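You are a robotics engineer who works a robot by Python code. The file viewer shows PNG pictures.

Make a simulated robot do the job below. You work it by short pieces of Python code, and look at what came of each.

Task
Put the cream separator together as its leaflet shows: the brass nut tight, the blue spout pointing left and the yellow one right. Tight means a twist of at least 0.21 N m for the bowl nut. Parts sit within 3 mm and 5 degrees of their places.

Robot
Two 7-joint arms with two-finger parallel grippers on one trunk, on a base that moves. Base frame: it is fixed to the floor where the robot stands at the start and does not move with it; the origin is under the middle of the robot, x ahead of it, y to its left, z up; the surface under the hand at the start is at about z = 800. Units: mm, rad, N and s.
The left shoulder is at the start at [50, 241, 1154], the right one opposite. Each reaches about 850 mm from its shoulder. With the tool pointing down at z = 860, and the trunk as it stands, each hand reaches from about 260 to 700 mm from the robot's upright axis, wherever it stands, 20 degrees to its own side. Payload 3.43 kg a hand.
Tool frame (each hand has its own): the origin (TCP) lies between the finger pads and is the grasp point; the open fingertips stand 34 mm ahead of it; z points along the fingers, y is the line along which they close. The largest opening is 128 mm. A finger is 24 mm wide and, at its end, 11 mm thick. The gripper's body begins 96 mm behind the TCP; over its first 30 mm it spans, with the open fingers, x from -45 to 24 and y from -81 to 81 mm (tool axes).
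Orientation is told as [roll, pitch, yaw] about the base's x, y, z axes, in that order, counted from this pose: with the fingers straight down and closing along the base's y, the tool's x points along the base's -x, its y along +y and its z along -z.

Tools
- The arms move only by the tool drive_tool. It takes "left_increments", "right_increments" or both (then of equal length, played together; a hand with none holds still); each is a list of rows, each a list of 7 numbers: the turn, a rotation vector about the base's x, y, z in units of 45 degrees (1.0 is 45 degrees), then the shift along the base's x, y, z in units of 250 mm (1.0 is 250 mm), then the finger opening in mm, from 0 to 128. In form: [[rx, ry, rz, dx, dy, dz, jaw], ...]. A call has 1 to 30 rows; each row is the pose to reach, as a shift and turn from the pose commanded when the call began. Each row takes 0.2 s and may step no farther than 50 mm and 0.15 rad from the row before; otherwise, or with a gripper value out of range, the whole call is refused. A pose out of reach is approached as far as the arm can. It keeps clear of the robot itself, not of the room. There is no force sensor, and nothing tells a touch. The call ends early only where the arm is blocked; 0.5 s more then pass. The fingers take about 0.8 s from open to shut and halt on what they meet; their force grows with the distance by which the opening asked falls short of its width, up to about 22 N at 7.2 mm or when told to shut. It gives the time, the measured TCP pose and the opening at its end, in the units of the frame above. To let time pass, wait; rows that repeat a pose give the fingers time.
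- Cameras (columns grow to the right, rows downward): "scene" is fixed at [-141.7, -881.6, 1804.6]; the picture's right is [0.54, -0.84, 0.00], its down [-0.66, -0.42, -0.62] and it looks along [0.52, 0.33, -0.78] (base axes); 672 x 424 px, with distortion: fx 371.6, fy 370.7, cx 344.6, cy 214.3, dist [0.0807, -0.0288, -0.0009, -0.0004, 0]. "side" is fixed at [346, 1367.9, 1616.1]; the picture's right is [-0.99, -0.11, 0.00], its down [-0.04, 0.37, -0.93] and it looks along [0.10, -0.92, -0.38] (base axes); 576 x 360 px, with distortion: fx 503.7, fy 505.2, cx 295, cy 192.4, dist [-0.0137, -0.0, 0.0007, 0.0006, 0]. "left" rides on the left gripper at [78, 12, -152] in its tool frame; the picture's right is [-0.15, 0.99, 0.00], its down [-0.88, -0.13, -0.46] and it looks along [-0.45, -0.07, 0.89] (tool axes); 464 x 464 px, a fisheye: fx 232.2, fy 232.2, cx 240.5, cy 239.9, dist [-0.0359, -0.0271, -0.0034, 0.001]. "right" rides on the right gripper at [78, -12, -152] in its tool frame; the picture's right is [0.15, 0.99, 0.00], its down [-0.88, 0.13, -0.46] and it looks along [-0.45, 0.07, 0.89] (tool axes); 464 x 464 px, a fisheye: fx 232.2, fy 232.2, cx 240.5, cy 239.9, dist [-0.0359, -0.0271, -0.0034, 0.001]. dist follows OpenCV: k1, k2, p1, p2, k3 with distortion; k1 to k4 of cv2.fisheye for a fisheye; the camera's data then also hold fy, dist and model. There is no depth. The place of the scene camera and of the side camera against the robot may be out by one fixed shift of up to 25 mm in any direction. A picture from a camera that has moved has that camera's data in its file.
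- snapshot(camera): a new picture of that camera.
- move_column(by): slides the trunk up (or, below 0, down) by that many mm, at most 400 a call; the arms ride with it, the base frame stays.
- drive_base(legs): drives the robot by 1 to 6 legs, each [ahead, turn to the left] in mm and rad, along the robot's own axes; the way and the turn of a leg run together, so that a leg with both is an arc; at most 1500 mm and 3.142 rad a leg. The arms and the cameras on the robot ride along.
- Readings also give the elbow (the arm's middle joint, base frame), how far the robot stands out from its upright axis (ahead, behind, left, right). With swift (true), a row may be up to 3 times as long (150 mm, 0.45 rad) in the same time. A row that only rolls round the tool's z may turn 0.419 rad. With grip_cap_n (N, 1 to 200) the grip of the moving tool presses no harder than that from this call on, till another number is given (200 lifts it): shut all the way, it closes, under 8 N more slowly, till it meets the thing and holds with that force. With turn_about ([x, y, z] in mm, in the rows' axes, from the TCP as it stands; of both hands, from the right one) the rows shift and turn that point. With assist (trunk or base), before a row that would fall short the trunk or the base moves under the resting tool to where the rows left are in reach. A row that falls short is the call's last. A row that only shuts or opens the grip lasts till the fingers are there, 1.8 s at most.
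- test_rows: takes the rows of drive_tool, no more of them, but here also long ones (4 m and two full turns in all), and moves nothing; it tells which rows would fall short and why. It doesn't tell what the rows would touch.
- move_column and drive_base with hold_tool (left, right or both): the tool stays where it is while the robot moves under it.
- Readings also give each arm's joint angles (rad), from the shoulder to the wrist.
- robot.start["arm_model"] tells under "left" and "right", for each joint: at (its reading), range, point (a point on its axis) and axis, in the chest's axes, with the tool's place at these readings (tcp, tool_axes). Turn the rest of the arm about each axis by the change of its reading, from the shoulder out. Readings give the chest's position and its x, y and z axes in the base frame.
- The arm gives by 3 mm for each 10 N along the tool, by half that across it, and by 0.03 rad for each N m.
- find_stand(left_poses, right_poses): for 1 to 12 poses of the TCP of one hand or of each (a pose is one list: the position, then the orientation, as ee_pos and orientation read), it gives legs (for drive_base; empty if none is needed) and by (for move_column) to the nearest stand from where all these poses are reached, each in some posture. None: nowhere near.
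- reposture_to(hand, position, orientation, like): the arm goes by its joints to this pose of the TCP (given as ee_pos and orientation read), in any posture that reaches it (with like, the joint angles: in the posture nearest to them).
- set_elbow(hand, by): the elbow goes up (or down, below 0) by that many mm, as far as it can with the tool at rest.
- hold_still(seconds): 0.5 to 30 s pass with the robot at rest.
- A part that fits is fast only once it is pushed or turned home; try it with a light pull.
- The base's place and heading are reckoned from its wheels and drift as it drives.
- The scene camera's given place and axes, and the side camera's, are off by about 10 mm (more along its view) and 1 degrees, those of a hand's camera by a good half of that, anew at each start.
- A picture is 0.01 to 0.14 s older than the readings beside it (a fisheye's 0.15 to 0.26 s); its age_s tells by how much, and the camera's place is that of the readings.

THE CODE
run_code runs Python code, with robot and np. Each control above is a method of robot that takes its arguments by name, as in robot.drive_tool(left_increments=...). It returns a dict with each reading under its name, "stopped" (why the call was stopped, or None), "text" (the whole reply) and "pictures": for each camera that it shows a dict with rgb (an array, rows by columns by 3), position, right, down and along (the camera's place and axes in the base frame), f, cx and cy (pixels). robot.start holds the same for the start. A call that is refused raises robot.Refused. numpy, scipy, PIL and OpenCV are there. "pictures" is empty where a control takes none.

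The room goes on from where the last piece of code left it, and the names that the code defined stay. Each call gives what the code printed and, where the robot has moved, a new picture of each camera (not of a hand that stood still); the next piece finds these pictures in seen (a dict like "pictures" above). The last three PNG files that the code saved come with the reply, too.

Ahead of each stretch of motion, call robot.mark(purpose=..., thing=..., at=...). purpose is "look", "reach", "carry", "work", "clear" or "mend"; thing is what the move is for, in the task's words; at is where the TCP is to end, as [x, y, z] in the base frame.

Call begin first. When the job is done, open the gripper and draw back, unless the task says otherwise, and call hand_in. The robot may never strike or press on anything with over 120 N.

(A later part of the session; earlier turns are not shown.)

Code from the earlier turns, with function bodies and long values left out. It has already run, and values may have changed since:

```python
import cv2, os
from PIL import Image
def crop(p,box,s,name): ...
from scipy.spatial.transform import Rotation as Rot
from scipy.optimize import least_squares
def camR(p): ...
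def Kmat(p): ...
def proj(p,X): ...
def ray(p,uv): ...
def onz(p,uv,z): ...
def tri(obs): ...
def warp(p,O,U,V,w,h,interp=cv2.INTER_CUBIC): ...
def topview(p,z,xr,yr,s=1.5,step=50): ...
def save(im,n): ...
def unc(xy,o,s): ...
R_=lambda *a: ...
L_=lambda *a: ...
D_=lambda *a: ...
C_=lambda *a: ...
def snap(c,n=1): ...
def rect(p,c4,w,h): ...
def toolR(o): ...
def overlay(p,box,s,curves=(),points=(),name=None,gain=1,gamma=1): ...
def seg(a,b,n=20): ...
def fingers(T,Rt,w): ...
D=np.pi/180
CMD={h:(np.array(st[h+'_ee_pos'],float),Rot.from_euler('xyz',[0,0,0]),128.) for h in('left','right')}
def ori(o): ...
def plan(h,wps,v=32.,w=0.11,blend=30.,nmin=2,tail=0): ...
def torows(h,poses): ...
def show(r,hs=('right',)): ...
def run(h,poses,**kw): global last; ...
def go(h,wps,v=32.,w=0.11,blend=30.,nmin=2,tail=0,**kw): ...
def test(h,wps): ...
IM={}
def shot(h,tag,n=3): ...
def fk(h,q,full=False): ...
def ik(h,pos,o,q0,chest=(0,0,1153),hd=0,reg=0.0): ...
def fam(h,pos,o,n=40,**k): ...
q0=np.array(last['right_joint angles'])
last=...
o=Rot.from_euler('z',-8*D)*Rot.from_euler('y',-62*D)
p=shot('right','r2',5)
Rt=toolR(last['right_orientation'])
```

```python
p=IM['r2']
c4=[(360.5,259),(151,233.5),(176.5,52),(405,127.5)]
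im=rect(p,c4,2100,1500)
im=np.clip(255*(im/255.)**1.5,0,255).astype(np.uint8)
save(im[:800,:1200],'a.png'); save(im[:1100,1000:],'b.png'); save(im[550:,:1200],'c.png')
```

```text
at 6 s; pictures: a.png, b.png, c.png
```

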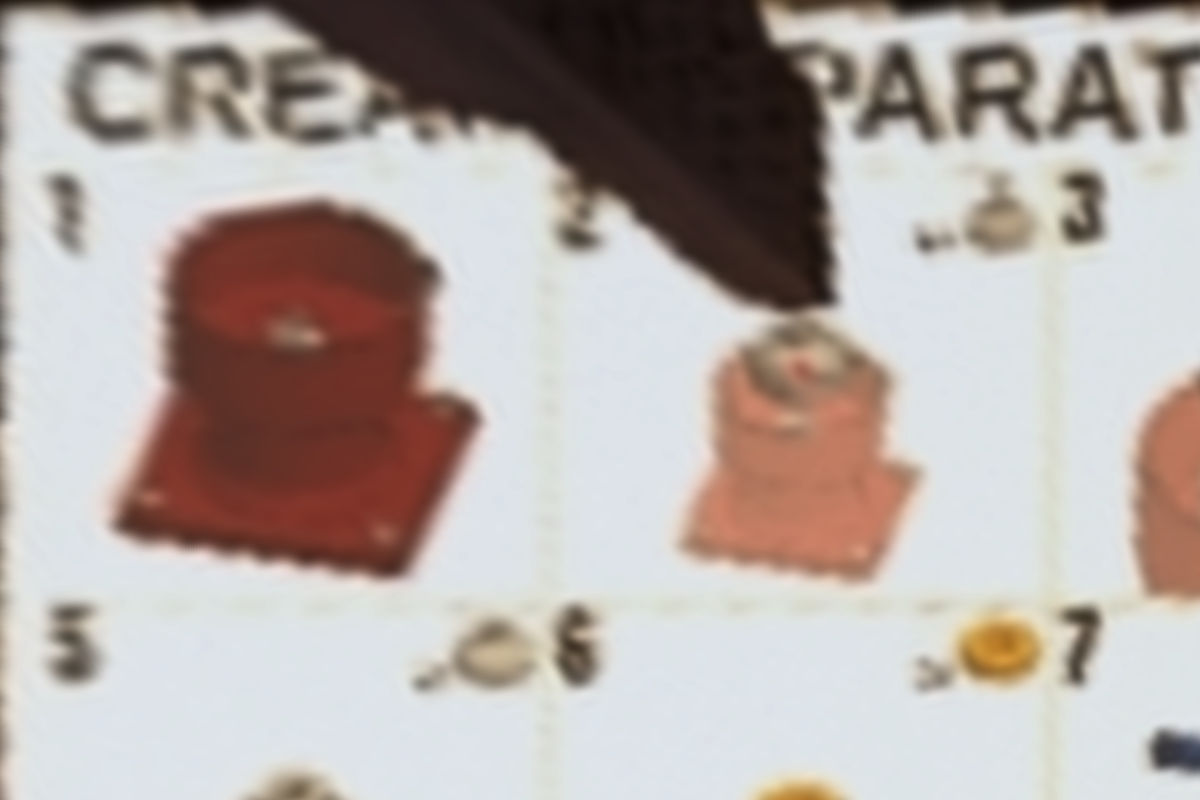

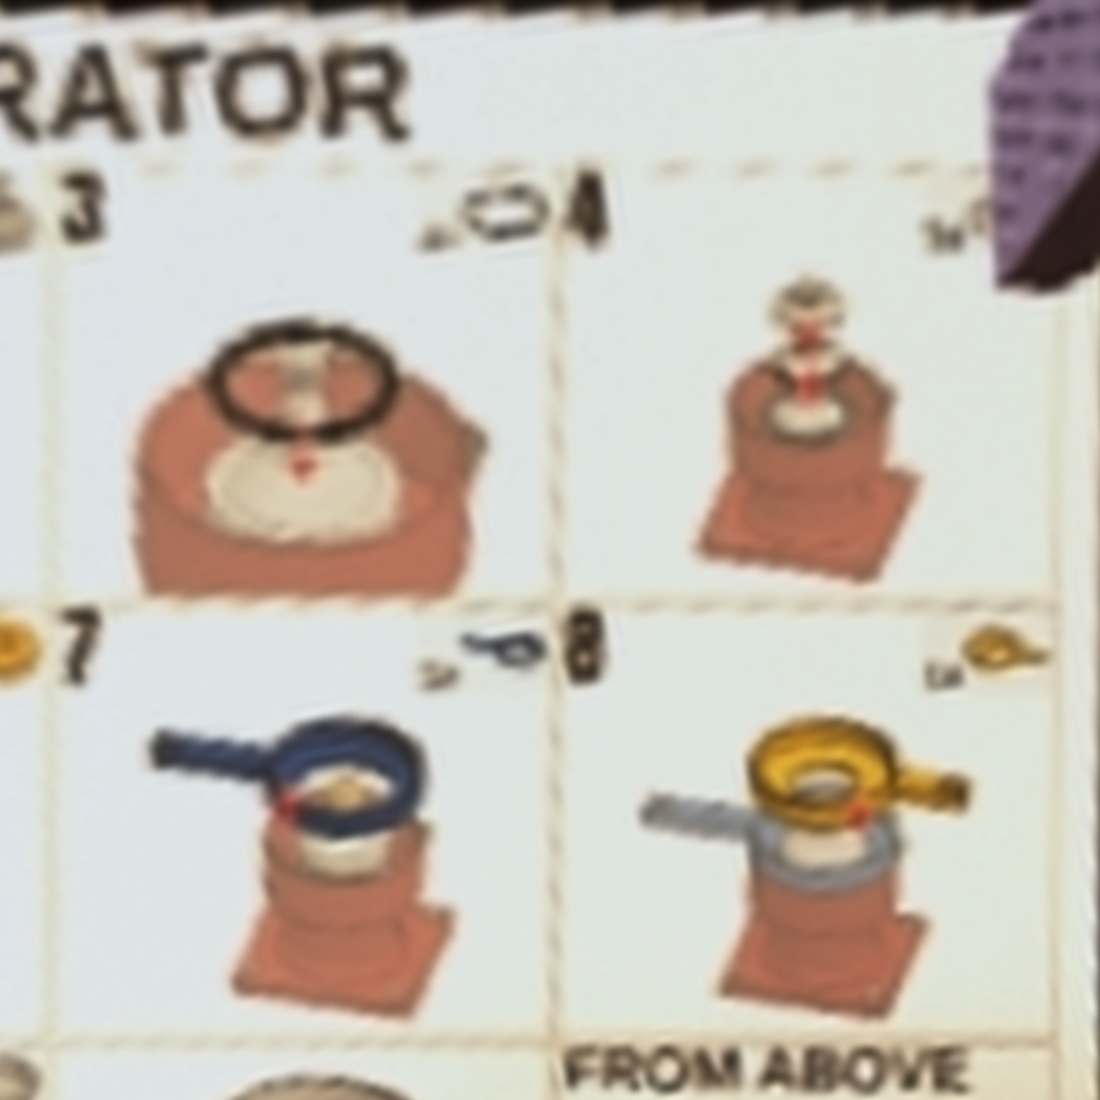

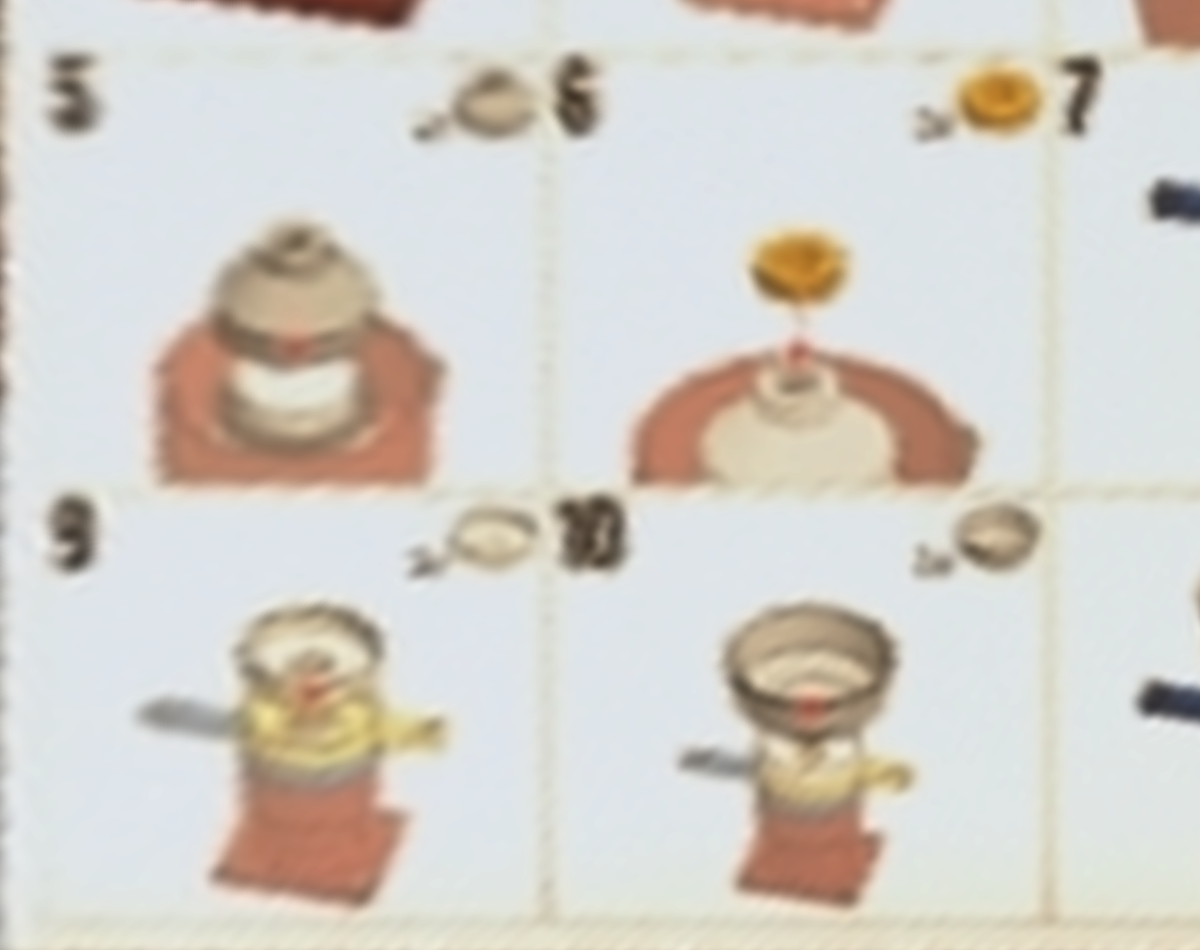

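```python
robot.mark(purpose='reach',thing='bowl base',at=[530,-268,880])
go('right',[((515,-272,965),-30,70)],w=0.125)
p=shot('right','r3',4); crop(p,(100,80,400,320),4.5,'a.png')
Rt=toolR(last['right_orientation']);print(Rt.T@(p['position']-last['right_ee_pos']), camR(p)@Rt)
```

```text
right [514.7, -271.8, 964.0] [  0.11  -0.06 -29.97] w 75.0 cmd [ 515. -272.  965.] q [1.735, 0.817, -1.662, 1.529, -1.461, 1.602, -1.911]
t 9.6 stopped None base [0.7, -0.1, -0.003] chest [0.4, 0.1, 1153.0]
[  75.366  -11.262 -151.798] [[ 0.149  0.989  0.   ]
 [-0.88   0.133 -0.456]
 [-0.451  0.067  0.89 ]]
at 10 s; pictures: scene, right, side, a.png
```

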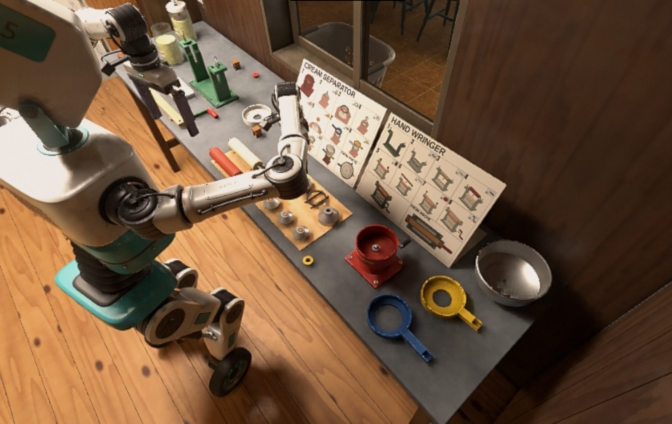

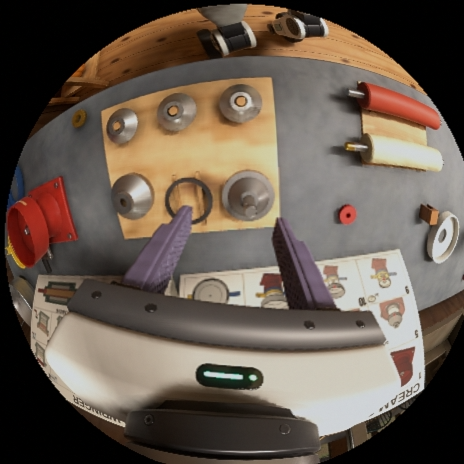

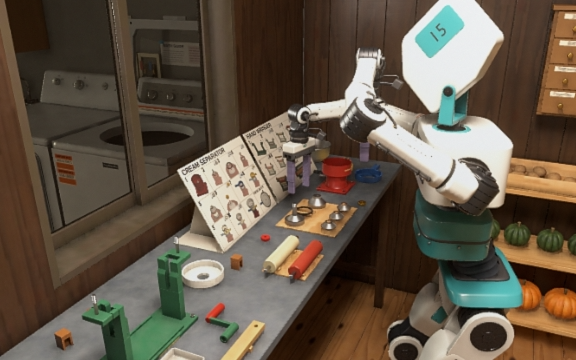

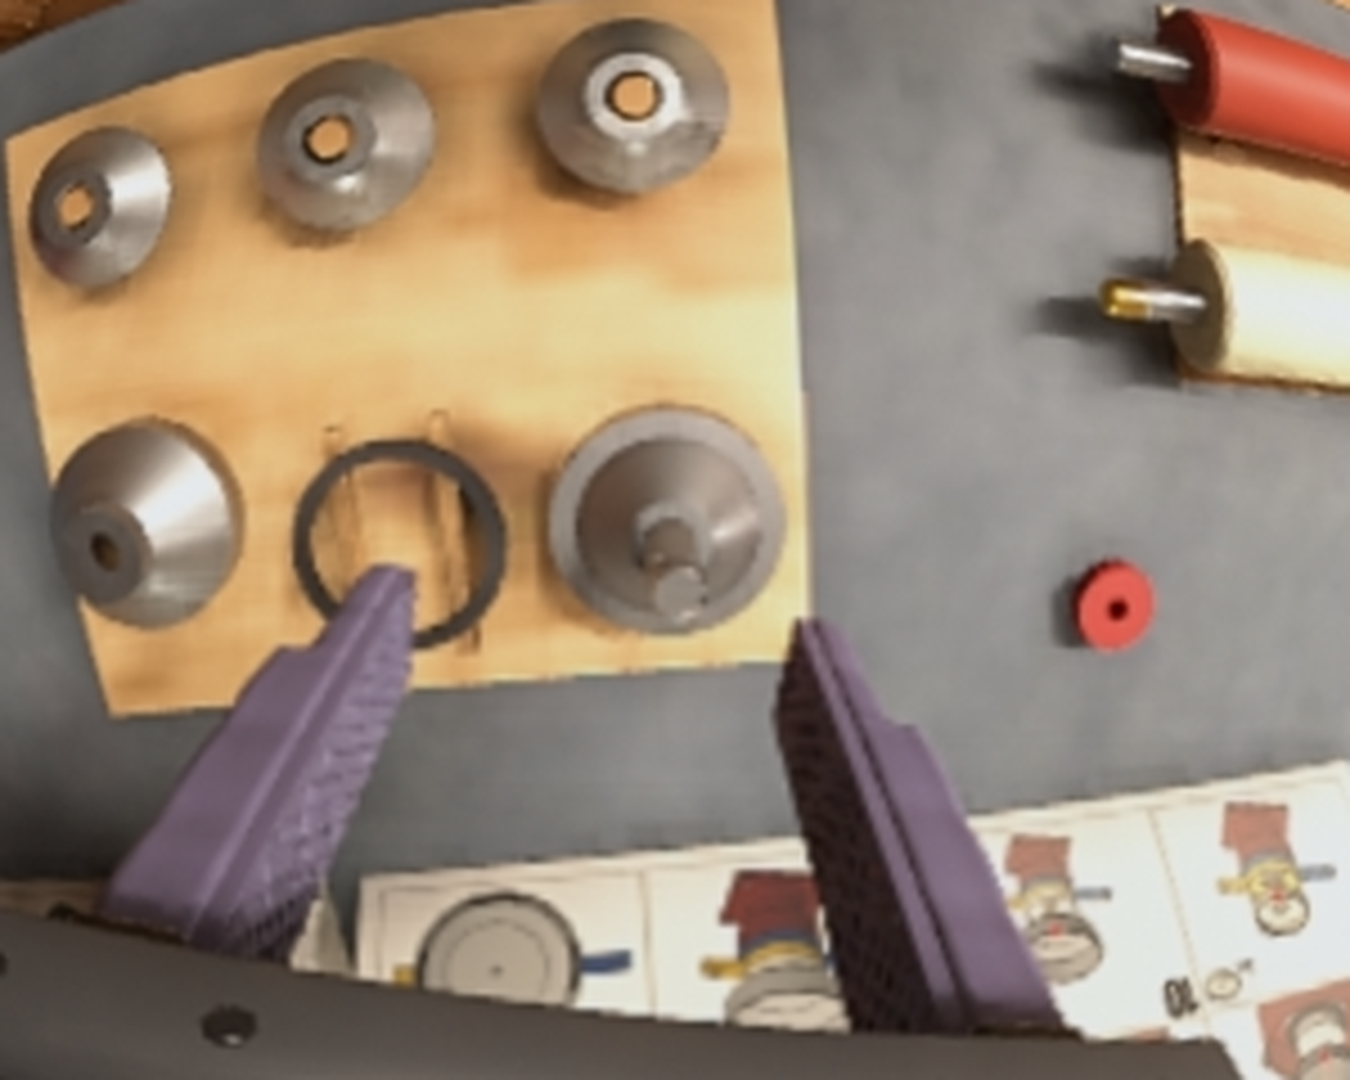

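```python
CAL={'right':np.zeros(6),'left':np.zeros(6)}
ADJ={}
def cor(p,cal=None,adj=None):
    if isinstance(p,str): p=IM[p]
    c=CAL[p['cam']] if cal is None else cal
    a=ADJ.get(p['tag'],np.zeros(6)) if adj is None else adj
    R=camR(p);U,_,Vt=np.linalg.svd(R);R=U@Vt
    q=dict(p);q['position']=p['position']+R.T@(c[3:]+a[3:]);R=Rot.from_rotvec(c[:3]+a[:3]).as_matrix()@R
    q['right'],q['down'],q['along']=R; return q
# mask of the gripper and the rim of the fisheye
def gmask(p):
    m=np.zeros((464,464),np.uint8);cv2.circle(m,(240,240),226,255,-1)
    w=p['rd'][p['cam']+'_gripper_width']
    Rt=toolR(p['rd'][p['cam']+'_orientation']);T=np.array(p['rd'][p['cam']+'_ee_pos'])
    for s in(-1,1):
        X=np.array([[x,s*(w/2+y),z] for x in(-18,17) for y,z in[(-8,38),(18,38),(30,-20),(30,-100),(-8,-100),(-8,-30)]])
        cv2.fillConvexPoly(m,cv2.convexHull(proj(p,T+X@Rt.T).astype(np.int32)),0)
    poly=np.array([(35,335),(68,268),(150,287),(230,299),(310,305),(388,302),(408,385),(330,464),(100,464)])
    if p['cam']=='left': poly=np.array([(65,400),(88,318),(200,322),(300,312),(405,283),(440,370),(340,464),(120,464)])
    cv2.fillPoly(m,[poly],0); return m
def gray(p): return cv2.cvtColor(p['rgb'],cv2.COLOR_RGB2GRAY).astype(np.float32)
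def samp(g,uv,shape,interp=cv2.INTER_CUBIC): return cv2.remap(g,uv[:,0].reshape(shape).astype(np.float32),uv[:,1].reshape(shape).astype(np.float32),interp)
def match(pa,pb,X,n,half=6,srch=5):
    """match the patch round X (plane normal n) of picture a in picture b; gives pixel in b and score"""
    n=np.array(n,float);U=np.cross(n,[0.3,1,0.1]);U/=np.linalg.norm(U);V=np.cross(n,U)
    sc=[]
    for p in(pa,pb):
        uv=proj(p,[X,X+U,X+V]);sc.append(np.linalg.svd(uv[1:]-uv[0])[1])
    if min(sc[0][1],sc[1][1])<0.3*max(sc[0][0],sc[1][0]): return None
    st_=0.5/np.sqrt(min(sc[0].prod(),sc[1].prod()));out=[]
    for p,hh in((pa,2*half),(pb,2*(half+srch))):
        jj,ii=np.meshgrid(np.arange(-hh,hh+1),np.arange(-hh,hh+1))
        uv=proj(p,X+st_*(jj.reshape(-1,1)*U+ii.reshape(-1,1)*V))
        mk=samp(p['_m'],uv,jj.shape,cv2.INTER_NEAREST);e=hh-2*half
        if mk[e:mk.shape[0]-e,e:mk.shape[1]-e].min()==0: return None
        out.append(cv2.GaussianBlur(samp(p['_g'],uv,jj.shape),(0,0),1.0))
    c=cv2.matchTemplate(out[1],out[0],cv2.TM_CCOEFF_NORMED);i,j=np.unravel_index(c.argmax(),c.shape)
    if min(i,j)<1 or max(i,j)>c.shape[0]-2: return None
    gx=(c[i,j+1]-c[i,j-1])/2;gy=(c[i+1,j]-c[i-1,j])/2
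    H=np.array([[c[i,j+1]+c[i,j-1]-2*c[i,j],(c[i+1,j+1]+c[i-1,j-1]-c[i+1,j-1]-c[i-1,j+1])/4],[0,c[i+1,j]+c[i-1,j]-2*c[i,j]]]);H[1,0]=H[0,1]
    ev=np.linalg.eigvalsh(-H)
    if ev[0]<0.012: return None
    d=-np.linalg.solve(H,[gx,gy])
    return proj(pb,X+st_*((j+d[0]-2*srch)*U+(i+d[1]-2*srch)*V))[0],c[i,j]
def prep(t):
    p=IM[t]
    if '_g' not in p: p['_g']=gray(p);p['_m']=gmask(p)
    return cor(p)
BA_=-15*D; vb=np.array([np.cos(BA_),np.sin(BA_),0]); ub=np.array([-np.sin(BA_),np.cos(BA_),0])
ZB=790.
nl=np.cross(np.array([731-621,-23+429,0.]),np.array([141,-33,258.]));nl/=np.linalg.norm(nl);PL=np.array([621,-429,803.])
def hit(p,uv):
    d=ray(p,uv)[0];o=p['position']
    if d[2]<0:
        X=o+d*(ZB+3-o[2])/d[2]
        if X@vb<370 or X@ub<-930: return o+d*(-o[2]/d[2]),(0,0,1),'floor'
        if X@vb<705: return X,(0,0,1),'bench'
    t=((PL-o)@nl)/(d@nl);X=o+t*d
    if t>0 and ZB<X[2]<1070 and -660<X@ub<175: return X,nl,'leaf'
    return None,None,None
def tracks(tags,srcs=None,thr=0.88,srch=5):
    Pc={t:prep(t) for t in tags};TR=[]
    for t in (srcs or tags):
        p=Pc[t]
        for uv in cv2.goodFeaturesToTrack(p['_g'],400,0.008,7,mask=cv2.erode(p['_m'],np.ones((9,9),np.uint8)),blockSize=5).reshape(-1,2):
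            X,n,kind=hit(p,uv)
            if X is None: continue
            if kind=='floor' and np.hypot(*X[:2])<420: continue
            ob={t:np.array(uv,float)}
            for t2 in tags:
                if t2==t: continue
                m=match(p,Pc[t2],X,n,srch=srch)
                if m and m[1]>thr: ob[t2]=m[0]
            if len(ob)>1: TR.append((kind,X,ob))
    return TR
TR=tracks(['r0','r1','r2','r3'],srch=7)
from collections import Counter
print(Counter((k,tuple(sorted(o))) for k,X,o in TR))
def ba(TR,tags,fixcal=False,sp=0.4,sr=0.0008,verbose=True):
    cams=sorted({IM[t]['cam'] for t in tags})
    idx={t:[i for i,tr in enumerate(TR) if t in tr[2]] for t in tags};UV={t:np.array([TR[i][2][t] for i in idx[t]]) for t in tags}
    X0=np.array([tr[1] for tr in TR])
    def pts(x):
        Pc={t:cor(IM[t],x[6*cams.index(IM[t]['cam']):][:6],x[6*len(cams)+6*k:][:6]) for k,t in enumerate(tags)}
        A=np.zeros((len(TR),3,3));b=np.zeros((len(TR),3))
        for t in tags:
            if not idx[t]: continue
            d=ray(Pc[t],UV[t]);wt=1/np.sum((X0[idx[t]]-Pc[t]['position'])**2,1)
            M=(np.eye(3)-d[:,:,None]*d[:,None,:])*wt[:,None,None];A[idx[t]]+=M;b[idx[t]]+=M@Pc[t]['position']
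        return Pc,np.linalg.solve(A+1e-13*np.eye(3),(b+1e-13*X0)[:,:,None])[:,:,0]
    nc=6*len(cams);c0=np.concatenate([CAL[c] for c in cams])
    def res(x):
        Pc,X=pts(x);r=[((proj(Pc[t],X[idx[t]])-UV[t])/0.3).ravel() for t in tags if idx[t]]
        pr=np.r_[((x[:nc]-c0)/np.tile([1e-6]*3+[1e-3]*3,len(cams)) if fixcal else x[:nc]/np.tile([.012]*3+[5]*3,len(cams))),x[nc:]/np.tile([sr]*3+[sp]*3,len(tags))]
        r=np.concatenate(r);r=np.sign(r)*np.sqrt(2*np.log1p(r*r/2))
        return np.r_[r,pr]
    x0=np.r_[c0,np.concatenate([ADJ.get(t,np.zeros(6)) for t in tags])]
    s=least_squares(res,x0,x_scale=np.tile([.002]*3+[1]*3,len(x0)//6),max_nfev=40)
    Pc,X=pts(s.x);cov=np.linalg.inv(s.jac.T@s.jac)
    err=np.zeros(len(TR))
    for t in tags:
        if idx[t]: err[idx[t]]=np.maximum(err[idx[t]],np.linalg.norm(proj(Pc[t],X[idx[t]])-UV[t],axis=1))
    if verbose:
        for k,c in enumerate(cams): print(c,'rot deg',s.x[6*k:6*k+3]/D,'t',s.x[6*k+3:6*k+6],'sd',np.sqrt(np.diag(cov))[6*k:6*k+6]*[1/D,1/D,1/D,1,1,1])
        for k,t in enumerate(tags): print(t,len(idx[t]),s.x[nc+6*k:][:6]*[1/D,1/D,1/D,1,1,1])
        print('median err',np.median(err),'n>1px',(err>1).sum(),len(err))
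    for k,c in enumerate(cams): CAL[c]=s.x[6*k:6*k+6].copy()
    for k,t in enumerate(tags): ADJ[t]=s.x[nc+6*k:][:6].copy()
    return X,err
X,err=ba(TR,['r0','r1','r2','r3'])
for k in('floor','bench'):
    z=np.array([X[i][2] for i in range(len(TR)) if TR[i][0]==k and err[i]<.5]);print(k,np.percentile(z,[10,25,50,75,90]))
```

```text
Counter({('bench', ('r1', 'r3')): 39, ('bench', ('r0', 'r1')): 23, ('leaf', ('r2', 'r3')): 22, ('floor', ('r0', 'r1')): 17, ('floor', ('r0', 'r1', 'r3')): 9, ('leaf', ('r1', 'r2')): 6, ('floor', ('r1', 'r3')): 4, ('bench', ('r0', 'r1', 'r3')): 3, ('leaf', ('r1', 'r3')): 3, ('floor', ('r0', 'r3')): 1, ('leaf', ('r1', 'r2', 'r3')): 1, ('bench', ('r1', 'r2', 'r3')): 1})
right rot deg [-0.806  0.058  0.069] t [ -1.953   5.77  -12.211] sd [0.146 0.102 0.122 2.372 1.741 0.759]
r0 53 [ 0.031  0.099  0.018 -0.112  0.165 -0.2  ]
r1 106 [-0.146 -0.271 -0.142  0.466  0.051 -0.125]
r2 30 [-0.009  0.008 -0.01   0.004 -0.036 -0.076]
r3 83 [ 0.121  0.165  0.133 -0.371 -0.143  0.322]
median err 0.15454672954054385 n>1px 4 129
floor [-17.157  17.499  21.171  31.08   68.764]
bench [811.347 814.368 823.62  837.065 844.029]
at 10 s; pictures: none, as the robot has not moved
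```

```python
def drawtr(t,TR,err,s=2.6):
    im=np.array(Image.fromarray(IM[t]['rgb']).resize((int(464*s),)*2,Image.BICUBIC))[:int(340*s)].copy()
    for i,tr in enumerate(TR):
        if t in tr[2]:
            q=tuple(np.round((tr[2][t]+.5)*s-.5).astype(int));c=(0,255,0) if err[i]<.5 else (0,200,255)
            cv2.circle(im,q,2,c,-1);cv2.putText(im,str(i),(q[0]+3,q[1]-3),0,.38,c,1)
    return im
for t,n in(('r0','a'),('r1','b'),('r3','c')): save(drawtr(t,TR,err),n+'.png')
```

```text
at 10 s; pictures: a.png, b.png, c.png
```

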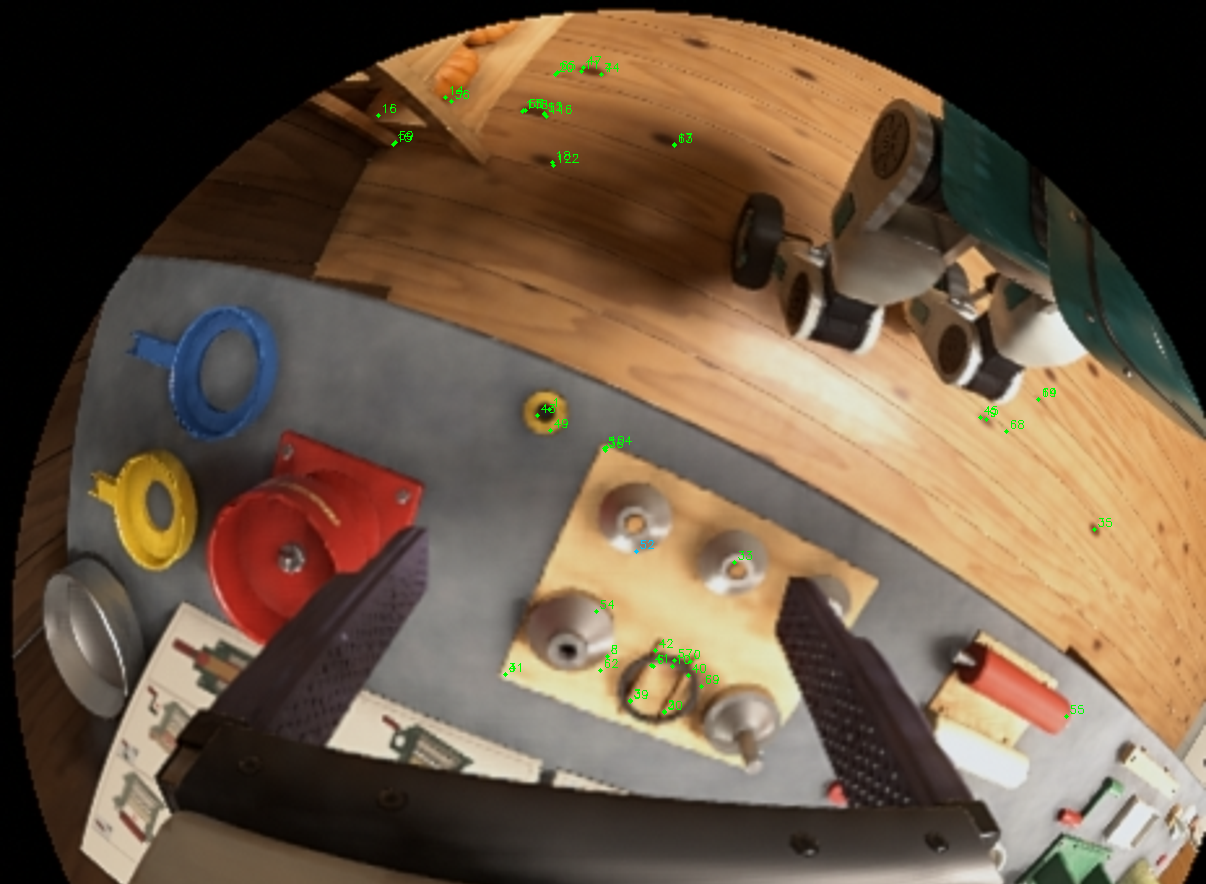

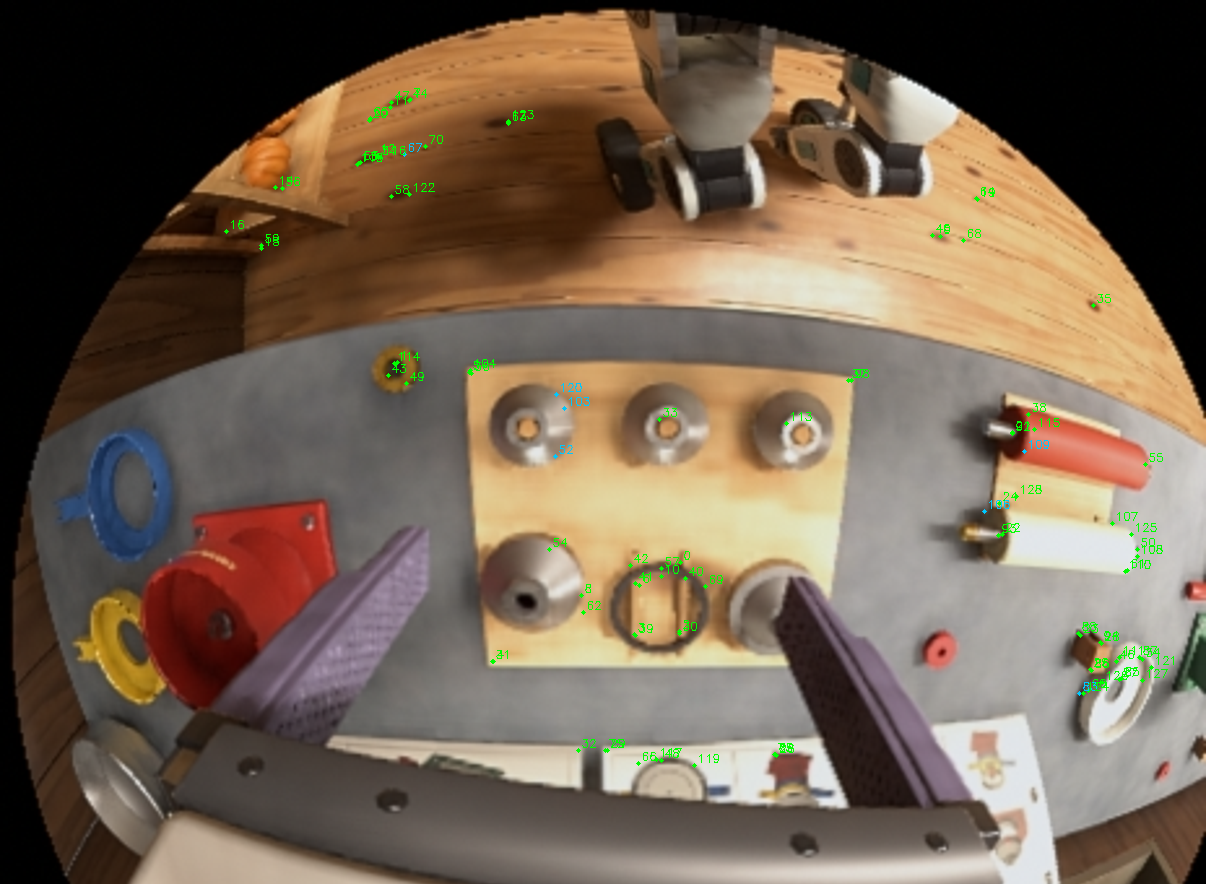

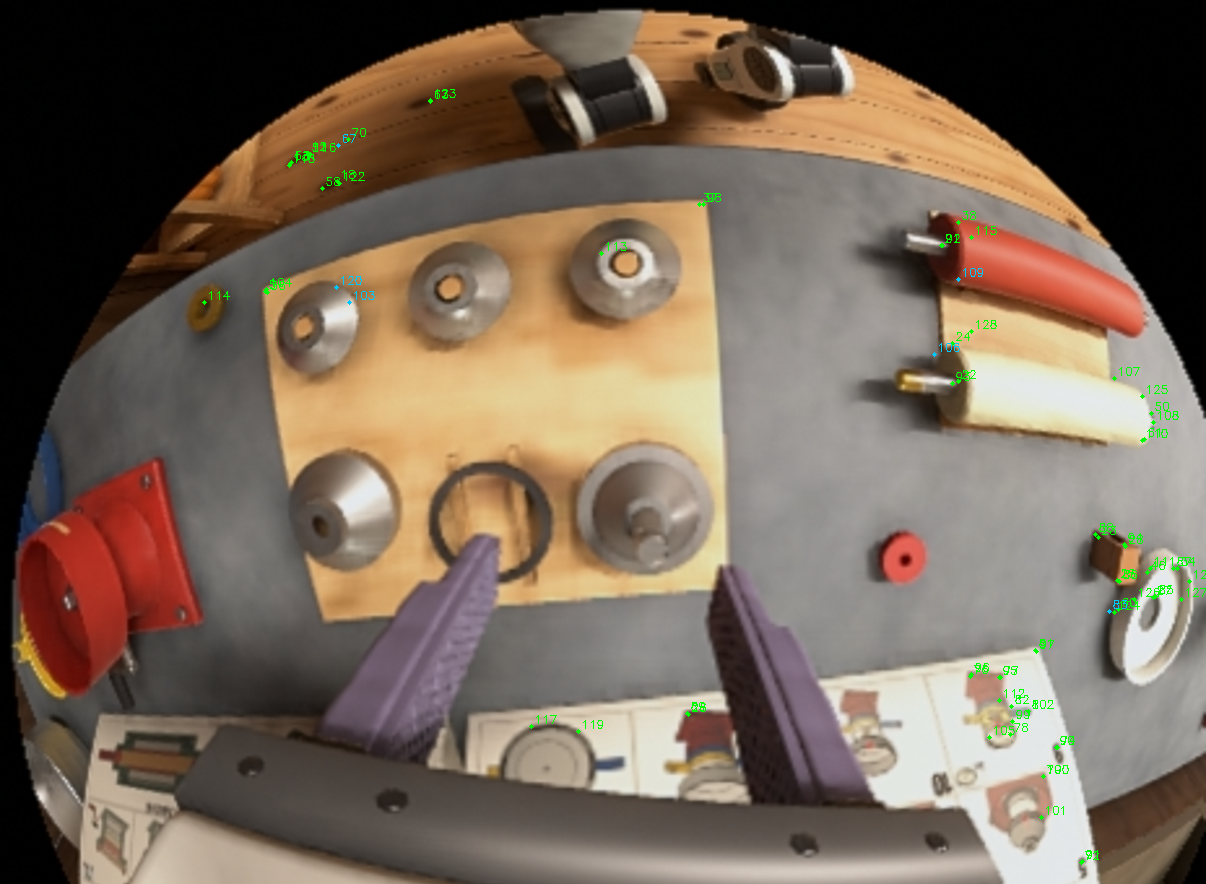

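```python
def match(pa,pb,X,n,half=6,srch=5,evm=0.003):
    n=np.array(n,float);U=np.cross(n,[0.3,1,0.1]);U/=np.linalg.norm(U);V=np.cross(n,U)
    sc=[]
    for p in(pa,pb):
        uv=proj(p,[X,X+U,X+V]);sc.append(np.linalg.svd(uv[1:]-uv[0])[1])
    if min(sc[0][1],sc[1][1])<0.2*max(sc[0][0],sc[1][0]): return None
    st_=0.5/np.sqrt(min(sc[0].prod(),sc[1].prod()));out=[]
    for p,hh in((pa,2*half),(pb,2*(half+srch))):
        jj,ii=np.meshgrid(np.arange(-hh,hh+1),np.arange(-hh,hh+1))
        uv=proj(p,X+st_*(jj.reshape(-1,1)*U+ii.reshape(-1,1)*V))
        mk=samp(p['_m'],uv,jj.shape,cv2.INTER_NEAREST);e=hh-2*half
        if mk[e:mk.shape[0]-e,e:mk.shape[1]-e].min()==0: return None
        out.append(cv2.GaussianBlur(samp(p['_g'],uv,jj.shape),(0,0),1.0))
    c=cv2.matchTemplate(out[1],out[0],cv2.TM_CCOEFF_NORMED);i,j=np.unravel_index(c.argmax(),c.shape)
    if min(i,j)<1 or max(i,j)>c.shape[0]-2: return None
    gx=(c[i,j+1]-c[i,j-1])/2;gy=(c[i+1,j]-c[i-1,j])/2
    H=np.array([[c[i,j+1]+c[i,j-1]-2*c[i,j],(c[i+1,j+1]+c[i-1,j-1]-c[i+1,j-1]-c[i-1,j+1])/4],[0,c[i+1,j]+c[i-1,j]-2*c[i,j]]]);H[1,0]=H[0,1]
    ev=np.linalg.eigvalsh(-H)
    if ev[0]<evm or ev[0]<0.12*ev[1]: return None
    d=-np.linalg.solve(H,[gx,gy])
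    return proj(pb,X+st_*((j+d[0]-2*srch)*U+(i+d[1]-2*srch)*V))[0],c[i,j]
ZB=803.;PL=np.array([615,-429,808.])
TR=tracks(['r0','r1','r2','r3'],srch=6,thr=0.9)
print(Counter((k,tuple(sorted(o))) for k,X,o in TR))
for sp,sr in((0.01,1e-5),(0.5,.001),(1.5,.003)):
    CAL['right']=np.zeros(6);ADJ.clear()
    X,err=ba(TR,['r0','r1','r2','r3'],sp=sp,sr=sr)
    for k in('floor','bench'):
        z=np.array([X[i][2] for i in range(len(TR)) if TR[i][0]==k and err[i]<.5]);print(k,np.percentile(z,[10,25,50,75,90]))
```

```text
Counter({('bench', ('r1', 'r3')): 62, ('bench', ('r0', 'r1')): 50, ('leaf', ('r2', 'r3')): 30, ('floor', ('r0', 'r1')): 27, ('floor', ('r0', 'r1', 'r3')): 18, ('bench', ('r0', 'r1', 'r3')): 17, ('bench', ('r0', 'r3')): 7, ('leaf', ('r1', 'r2')): 7, ('bench', ('r2', 'r3')): 5, ('leaf', ('r1', 'r2', 'r3')): 4, ('floor', ('r1', 'r3')): 2, ('bench', ('r1', 'r2', 'r3')): 2, ('leaf', ('r1', 'r3')): 1})
right rot deg [-2.326 -1.33   0.328] t [-24.83   12.524 -17.007] sd [0.066 0.062 0.049 0.771 0.668 0.359]
r0 119 [ 0.     0.     0.    -0.002  0.     0.   ]
r1 190 [-0.    -0.    -0.     0.005 -0.002 -0.003]
r2 48 [-0.    -0.    -0.     0.001  0.    -0.   ]
r3 148 [ 0.     0.     0.    -0.005  0.001  0.003]
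median err 0.4650991142583839 n>1px 73 232
floor [-88.339 -54.534 -20.537  -6.545  59.489]
bench [804.22  818.531 826.592 837.795 852.984]
right rot deg [-0.692  0.031  0.01 ] t [ -1.451   4.121 -12.631] sd [0.154 0.083 0.113 2.234 1.303 0.833]
r0 119 [ 0.038  0.087  0.051  0.223  0.282 -0.245]
r1 190 [-0.189 -0.326 -0.18  -0.255 -0.019  0.24 ]
r2 48 [-0.013  0.006 -0.005 -0.2   -0.13  -0.103]
r3 148 [ 0.16   0.234  0.135  0.217 -0.092 -0.018]
median err 0.16641862917490263 n>1px 18 232
floor [ -4.347  17.864  19.816  32.274 132.644]
bench [809.489 812.522 820.197 835.64  846.757]
right rot deg [-0.385  0.103 -0.01 ] t [  1.608   2.762 -10.739] sd [0.334 0.178 0.244 3.81  2.286 2.046]
r0 119 [ 0.069  0.178  0.067  0.726  0.444 -0.29 ]
r1 190 [-0.301 -0.519 -0.165 -1.378  0.541  1.008]
r2 48 [-0.038  0.002  0.011 -0.706 -0.74  -0.795]
r3 148 [ 0.246  0.346  0.086  1.502  0.003 -0.89 ]
median err 0.125520482005556 n>1px 17 232
floor [ -0.943  17.732  22.294  27.52  147.58 ]
bench [805.495 809.979 817.611 828.88  839.569]
at 10 s; pictures: none, as the robot has not moved
```

```python
def ba2(TR,tags,sp=0.4,sr=0.0008,si=(1,1,1,1,1,1)):
    idx={t:[i for i,tr in enumerate(TR) if t in tr[2]] for t in tags};UV={t:np.array([TR[i][2][t] for i in idx[t]]) for t in tags}
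    X0=np.array([tr[1] for tr in TR])
    def pts(x):
        Pc={t:cor(IM[t],x[:6],x[12+6*k:][:6]) for k,t in enumerate(tags)}
        for p in Pc.values():
            p['f']=p['f']+x[6];p['fy']=p['fy']+x[6]+x[7];p['cx']=p['cx']+x[8];p['cy']=p['cy']+x[9];p['dist']=p['dist']+np.r_[x[10:12]*.01,0,0]
        A=np.zeros((len(TR),3,3));b=np.zeros((len(TR),3))
        for t in tags:
            d=ray(Pc[t],UV[t]);wt=1/np.sum((X0[idx[t]]-Pc[t]['position'])**2,1)
            M=(np.eye(3)-d[:,:,None]*d[:,None,:])*wt[:,None,None];A[idx[t]]+=M;b[idx[t]]+=M@Pc[t]['position']
        return Pc,np.linalg.solve(A+1e-13*np.eye(3),(b+1e-13*X0)[:,:,None])[:,:,0]
    def res(x):
        Pc,X=pts(x);r=np.concatenate([((proj(Pc[t],X[idx[t]])-UV[t])/0.25).ravel() for t in tags]);r=np.sign(r)*np.sqrt(2*np.log1p(r*r/2))
        return np.r_[r,x[:6]/([.012]*3+[5]*3),x[6:12]/si,x[12:]/np.tile([sr]*3+[sp]*3,len(tags))]
    x0=np.zeros(12+6*len(tags))
    s=least_squares(res,x0,x_scale=np.r_[[.002]*3,[1]*9,np.tile([.002]*3+[1]*3,len(tags))],max_nfev=60)
    Pc,X=pts(s.x);u=[1/D]*3+[1]*3
    print('cost',s.cost,'cal',s.x[:6]*u,'intr',s.x[6:12])
    for k,t in enumerate(tags): print('  ',t,s.x[12+6*k:][:6]*u)
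    for k in('floor','bench'):
        z=np.array([X[i][2] for i in range(len(TR)) if TR[i][0]==k]);print('  ',k,np.percentile(z,[10,25,50,75,90]))
tg=['r0','r1','r2','r3']
ba2(TR,tg,si=[1e-3]*6)
ba2(TR,tg,si=[5,1e-3,5,5,1e-3,1e-3])
ba2(TR,tg,si=[5,2,5,5,3,3])
ba2(TR,tg,si=[1e-3]*6,sp=1,sr=.01)
for t in tg:
    p=IM[t];rd=p['rd'];T,Rt=fk('right',rd['right_joint angles']);Rc=np.array(rd['chest axes']).T
    print(t,Rc@T+rd['chest position']-rd['right_ee_pos'],Rot.from_matrix(Rc@Rt@toolR(rd['right_orientation']).T).as_rotvec()/D,p['age_s'])
```

```text
cost 388.5321187325763 cal [ -0.728   0.009   0.017  -2.264   4.354 -12.865] intr [-0. -0.  0.  0. -0.  0.]
   r0 [ 0.033  0.078  0.048  0.175  0.248 -0.23 ]
   r1 [-0.173 -0.302 -0.183 -0.119 -0.065  0.153]
   r2 [-0.011  0.006 -0.008 -0.135 -0.101 -0.058]
   r3 [ 0.148  0.218  0.143  0.064 -0.053  0.054]
   floor [-11.078  17.825  20.537  54.374 169.727]
   bench [809.403 812.819 819.289 832.703 847.069]
cost 382.8228291823203 cal [-0.724  0.021 -0.074 -1.369  1.305 -9.179] intr [-2.238 -0.    -0.114 -0.575  0.     0.   ]
   r0 [ 0.     0.066  0.027  0.226  0.273 -0.304]
   r1 [-0.18  -0.262 -0.187 -0.244 -0.214  0.342]
   r2 [-0.01   0.016 -0.017 -0.017 -0.125  0.007]
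   r3 [ 0.186  0.18   0.176  0.027  0.074 -0.104]
   floor [-11.422  18.241  23.711  57.572 171.227]
   bench [806.515 810.613 817.998 835.299 847.145]
cost 368.54994416988694 cal [-0.476 -0.108 -0.045 -3.47   3.437 -8.725] intr [ 0.057 -1.207 -0.119  1.23  -2.39   2.085]
   r0 [-0.005  0.07   0.013  0.096  0.367 -0.419]
   r1 [-0.164 -0.241 -0.156  0.074 -0.419  0.365]
   r2 [-0.009  0.021 -0.023 -0.001 -0.09  -0.015]
   r3 [ 0.176  0.149  0.166 -0.191  0.164  0.014]
   floor [-31.394 -20.398  -8.377  21.873 133.66 ]
   bench [805.971 810.183 817.855 830.201 843.22 ]
cost 290.4699347387382 cal [-0.21   0.203  0.03   2.562  2.874 -9.756] intr [-0. -0.  0. -0.  0.  0.]
   r0 [ 0.054  0.26   0.03   0.783  0.195 -0.247]
   r1 [-0.276 -0.529 -0.231 -1.574  0.3    1.109]
   r2 [-0.228  0.061  0.22  -0.439 -0.388 -0.303]
   r3 [ 0.304  0.349  0.003  1.331  0.008 -0.949]
   floor [ -3.154  15.304  21.042  44.644 160.874]
   bench [803.994 809.22  815.906 822.746 838.086]
r0 [ 1.327 -1.686  0.34 ] [0.084 0.037 0.007] 0.23
r1 [ 0.221 -0.031  1.817] [0.112 0.018 0.105] 0.247
r2 [0.786 0.125 0.482] [-0.08  -0.037  0.094] 0.242
r3 [ 0.648 -1.563  0.443] [-0.04  -0.026  0.062] 0.235
at 10 s; pictures: none, as the robot has not moved
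```

```python
q=robot.snapshot(camera='right')['pictures']['right'];p=IM['r3']
print(q['position'],p['position'],camR(q)-camR(p),q['age_s'], seen['right']['position'])
def flow(a,b,boxes):
    for (x,y) in boxes:
        ga=gray(a)[y-24:y+24,x-24:x+24].copy();gb=gray(b)[y-24:y+24,x-24:x+24].copy()
        W=np.eye(2,3,dtype=np.float32)
        try:
            cc,W=cv2.findTransformECC(ga,gb,W,cv2.MOTION_TRANSLATION);print((x,y),round(cc,3),W[:,2])
        except Exception as e: print('fail')
flow(p,q,[(240,100),(130,195),(345,215),(380,100),(230,35),(180,225),(290,240)])
print(os.listdir('pics'))
```

```text
[ 443.5 -244.1 1115.7] [ 443.5 -244.1 1115.7] [[0. 0. 0.]
 [0. 0. 0.]
 [0. 0. 0.]] 0.235 [ 443.5 -244.1 1115.7]
(240, 100) 1.0 [-0.006  0.008]
(130, 195) 1.0 [-0.002  0.003]
(345, 215) 1.0 [ 0.01  -0.015]
(380, 100) 1.0 [-0.007 -0.002]
(230, 35) 1.0 [-0.003 -0.006]
(180, 225) 1.0 [-0.003  0.01 ]
(290, 240) 1.0 [-0.007 -0.013]
['001_scene.png', '053_scene.png', '032_left.json', '014_right.json', '001_right.png', '012_side.png', '028_right.json', '025_left.png', '015_right.json', '016_right.json', '043_right.json', '011_side.png', '024_left.png', '010_side.png', '049_right.json', '047_right.json', '047_scene.json', '034_right.png', '009_side.png', '000_scene.png', '034_left.json', '042_right.png', '039_right.json', '047_left.png', '053_scene.json', '044_right.png', '039_scene.png', '000_left.json', '006_scene.png', '018_right.png', '001_right.json', '015_right.png', '000_left.png', '002_scene.png', '007_scene.png', '039_right.png', '030_left.png', '038_right.png', '008_side.json', '049_right.png', '021_left.json', '029_right.json', '047_scene.png', '019_right.png', '000_scene.json', '039_left.json', '047_right.png', '052_right.png', '034_right.json', '020_left.png',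 '054_right.png', '039_scene.json', '029_right.png', '013_side.json', '053_right.png', '001_side.png', '001_side.json', '005_scene.png', '034_scene.png', '028_right.png', '039_side.json', '037_right.png', '039_left.png', '010_side.json', '016_right.png', '051_right.json', '005_scene.json', '003_scene.json', '026_right.json', '036_right.png', '031_left.json', '003_scene.png', '000_right.png', '023_left.json', '025_left.json', '009_side.json', '032_left.png', '018_right.json', '034_side.json', '053_left.png', '020_left.json', '023_left.png', '001_left.png', '047_left.json', '034_left.png', '050_right.json', '046_right.png', '006_scene.json', '044_right.json', '053_left.json', '045_right.json', '053_right.json', '001_left.json', '014_right.png', '024_left.json', '022_left.json', '026_right.png', '007_scene.json', '019_right.json', '042_right.json', '017_right.json', '047_side.json', '053_side.json', '053_side.png', '052_right.json', '030_left.json', '036_right.json', '043_right.png', '037_right.json', '050_right.png', '012_side.json', '031_left.png', '004_scene.json', '011_side.json', '002_scene.json', '039_side.png', '000_side.json', '004_scene.png', '051_right.png', '008_side.png', '027_right.json', '022_left.png', '027_right.png', '034_scene.json', '054_right.json', '038_right.json', '034_side.png', '021_left.png', '047_side.png', '013_side.png', '001_scene.json', '046_right.json', '000_right.json', '000_side.png', '045_right.png', '017_right.png']
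at 10 s; pictures: none, as the robot has not moved
```

```python
ld=lambda n:{'rgb':np.array(Image.open('pics/%03d_right.png'%n).convert('RGB'))}
for n in(36,38,39): print(n);flow(IM['r1'],ld(n),[(240,165),(150,143),(400,180)])
def sub(TR,tags,kinds=('floor','bench','leaf')):
    o=[(k,X,{t:v for t,v in ob.items() if t in tags}) for k,X,ob in TR if k in kinds]
    return [a for a in o if len(a[2])>1]
for tgs,kinds in((['r0','r1'],('floor','bench')),(['r1','r3'],('bench','leaf')),(['r1','r3'],('floor','bench','leaf')),(['r0','r3'],('floor','bench')),(['r0','r2','r3'],('floor','bench','leaf')),(tg,('bench','leaf'))):
    print(tgs,kinds);CAL['right']=np.zeros(6);ADJ.clear();T_=sub(TR,tgs,kinds);X,err=ba(T_,tgs,sp=.5,sr=.002)
    for k in('floor','bench'):
        z=np.array([X[i][2] for i in range(len(T_)) if T_[i][0]==k and err[i]<.5])
        if len(z):print(k,np.percentile(z,[10,25,50,75,90]))
```

```text
36
(240, 165) 1.0 [0.003 0.01 ]
(150, 143) 1.0 [-0.007  0.001]
(400, 180) 1.0 [-0.004 -0.003]
38
(240, 165) 1.0 [-0.002 -0.008]
(150, 143) 1.0 [ 0.002 -0.001]
(400, 180) 1.0 [ 0.011 -0.002]
39
(240, 165) 1.0 [-0.016  0.006]
(150, 143) 1.0 [-0.022  0.027]
(400, 180) 1.0 [ 0.002 -0.001]
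['r0', 'r1'] ('floor', 'bench')
right rot deg [-1.247  0.222  0.124] t [-3.632  3.824  2.   ] sd [0.321 0.371 0.544 3.642 4.241 4.805]
r0 112 [ 0.082  0.152  0.042  0.081  0.251 -0.259]
r1 112 [-0.116 -0.146 -0.038 -0.118 -0.213  0.279]
median err 0.11197727808360014 n>1px 7 112
floor [ 20.733  45.985  52.449  57.63  101.737]
bench [802.711 805.717 809.545 817.648 840.584]
['r1', 'r3'] ('bench', 'leaf')
right rot deg [-0.121  0.339  0.539] t [ 1.091 -0.54  -0.12 ] sd [0.499 0.354 0.53  4.927 4.959 4.99 ]
r1 86 [-0.118 -0.29   0.018 -0.045 -0.211  0.13 ]
r3 86 [ 0.115  0.299 -0.003  0.056  0.205 -0.131]
median err 0.17442937551592547 n>1px 4 86
bench [783.446 794.461 802.383 812.378 822.343]
['r1', 'r3'] ('floor', 'bench', 'leaf')
right rot deg [ 0.272  0.505 -0.214] t [ 0.068 -1.413 -0.534] sd [0.495 0.353 0.502 4.923 4.955 4.989]
r1 106 [-0.303 -0.299 -0.095 -0.161 -0.122  0.207]
r3 106 [ 0.311  0.313  0.089  0.162  0.108 -0.213]
median err 0.16491972288719536 n>1px 3 106
floor [-23.115 -21.808 -20.536 -17.771 -13.559]
bench [794.235 798.875 807.81  821.101 829.356]
['r0', 'r3'] ('floor', 'bench')
right rot deg [-0.514  0.038 -0.186] t [ 1.134 -2.582 -1.232] sd [0.4   0.398 0.515 4.386 4.5   4.872]
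r0 42 [-0.065 -0.006 -0.037 -0.046 -0.091  0.09 ]
r3 42 [ 0.051  0.007  0.032  0.057  0.065 -0.102]
median err 0.07794615725694672 n>1px 4 42
floor [-16.993 -16.172 -14.727 -13.833 -13.01 ]
bench [788.    794.476 795.427 798.438 798.74 ]
['r0', 'r2', 'r3'] ('floor', 'bench', 'leaf')
right rot deg [-0.402  0.278 -0.577] t [ 5.637  0.923 -6.881] sd [0.3   0.161 0.254 3.413 1.549 2.448]
r0 42 [-0.055 -0.009 -0.015  0.016 -0.118  0.07 ]
r2 41 [-0.025 -0.019 -0.031  0.126 -0.072 -0.013]
r3 83 [ 0.069  0.036  0.03  -0.086  0.2   -0.126]
median err 0.0641946505090216 n>1px 5 83
floor [-9.806 -8.541 -7.496 -6.513 -6.024]
bench [799.738 800.918 801.968 805.919 827.919]
['r0', 'r1', 'r2', 'r3'] ('bench', 'leaf')
right rot deg [-0.514  0.134  0.168] t [  0.099   4.108 -11.516] sd [0.24  0.127 0.167 2.899 1.419 1.092]
r0 74 [ 0.088  0.081  0.111  0.226  0.355 -0.377]
r1 143 [-0.14  -0.378 -0.055 -0.298 -0.463  0.61 ]
r2 48 [-0.049  0.001 -0.025 -0.133 -0.131 -0.081]
r3 128 [ 0.087  0.3   -0.025  0.206  0.281 -0.266]
median err 0.1354850378784479 n>1px 14 185
bench [799.316 811.627 819.312 825.05  841.291]
at 10 s; pictures: none, as the robot has not moved
```

```python
last=robot.hold_still(seconds=0.5);show(last)
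q=shot('right','r3b',4);p=IM['r3']
print(q['position'],p['position'],camR(q)-camR(p),q['age_s'])
flow(p,q,[(240,100),(130,195),(345,215),(380,100),(230,35),(170,250),(290,250)])
```

```text
right [514.7, -271.8, 963.9] [  0.11   0.06 -29.97] w 69.8 cmd [ 515. -272.  965.] q [1.735, 0.817, -1.66, 1.529, -1.461, 1.602, -1.911]
t 10.1 stopped None base [0.7, -0.1, -0.003] chest [0.4, 0.1, 1153.0]
[ 443.5 -244.1 1115.7] [ 443.5 -244.1 1115.7] [[ 0.  0.  0.]
 [ 0. -0. -0.]
 [-0.  0. -0.]] 0.247
(240, 100) 0.994 [0.014 0.097]
(130, 195) 0.998 [-0.018  0.016]
(345, 215) 0.988 [-0.036  0.146]
(380, 100) 0.998 [0.008 0.077]
(230, 35) 0.999 [-0.042  0.017]
(170, 250) 0.953 [ 3.959 -0.151]
(290, 250) 0.985 [-3.002  0.352]
at 10 s; pictures: scene, right, side
```

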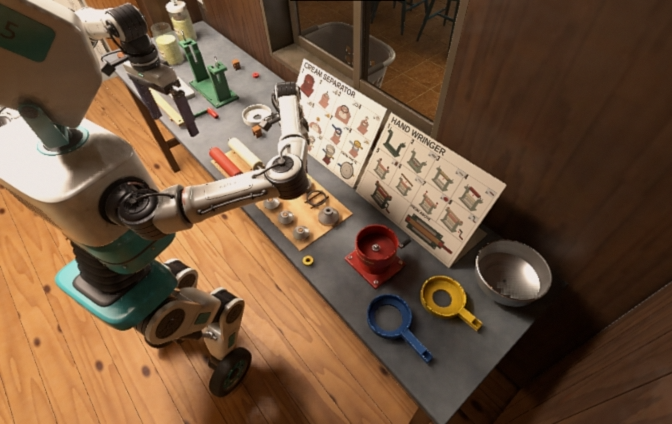

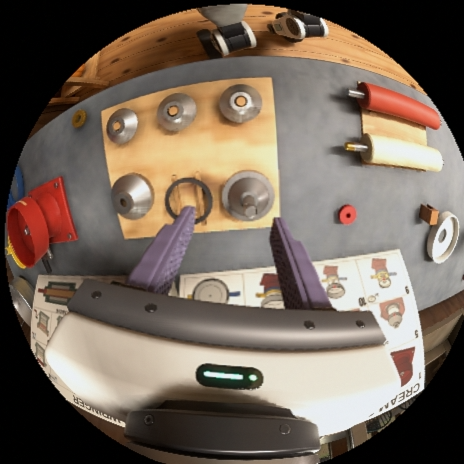

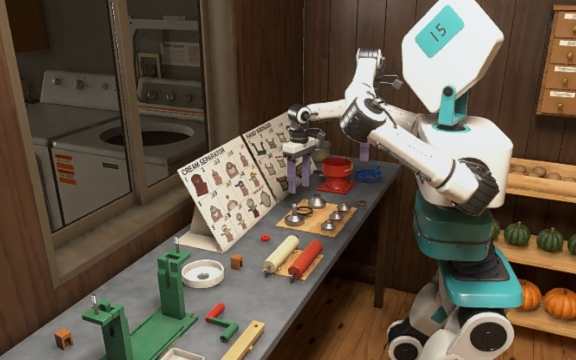

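```python
def zoomgrid(p,c,h=20,s=14,gamma=.7):
    x0,y0=int(c[0]-h),int(c[1]-h)
    im=np.array(Image.fromarray(p['rgb']).crop((x0,y0,x0+2*h,y0+2*h)).resize((2*h*s,2*h*s),Image.BICUBIC));im=(255*(im/255.)**gamma).astype(np.uint8).copy()
    for x in range(x0,x0+2*h):
        if x%5==0:
            u=int((x-x0+.5)*s);cv2.putText(im,str(x),(u-12,12),0,.4,(0,255,0),1)
            for y in range(y0,y0+2*h):
                if y%5==0: cv2.circle(im,(u,int((y-y0+.5)*s)),1,(0,255,0),-1)
    for y in range(y0,y0+2*h):
        if y%5==0: cv2.putText(im,str(y),(0,int((y-y0+.5)*s)+4),0,.4,(0,255,0),1)
    return im
save(np.vstack([np.hstack([zoomgrid(IM['r1'],(155,218)),zoomgrid(IM['r1'],(308,237))]),np.hstack([zoomgrid(IM['r3b'],(186,221)),zoomgrid(IM['r3b'],(278,233))])]),'a.png')
save(np.hstack([zoomgrid(IM['r2'],(155,218)),zoomgrid(IM['r2'],(308,237))]),'b.png')
```

```text
at 10 s; pictures: a.png, b.png
```

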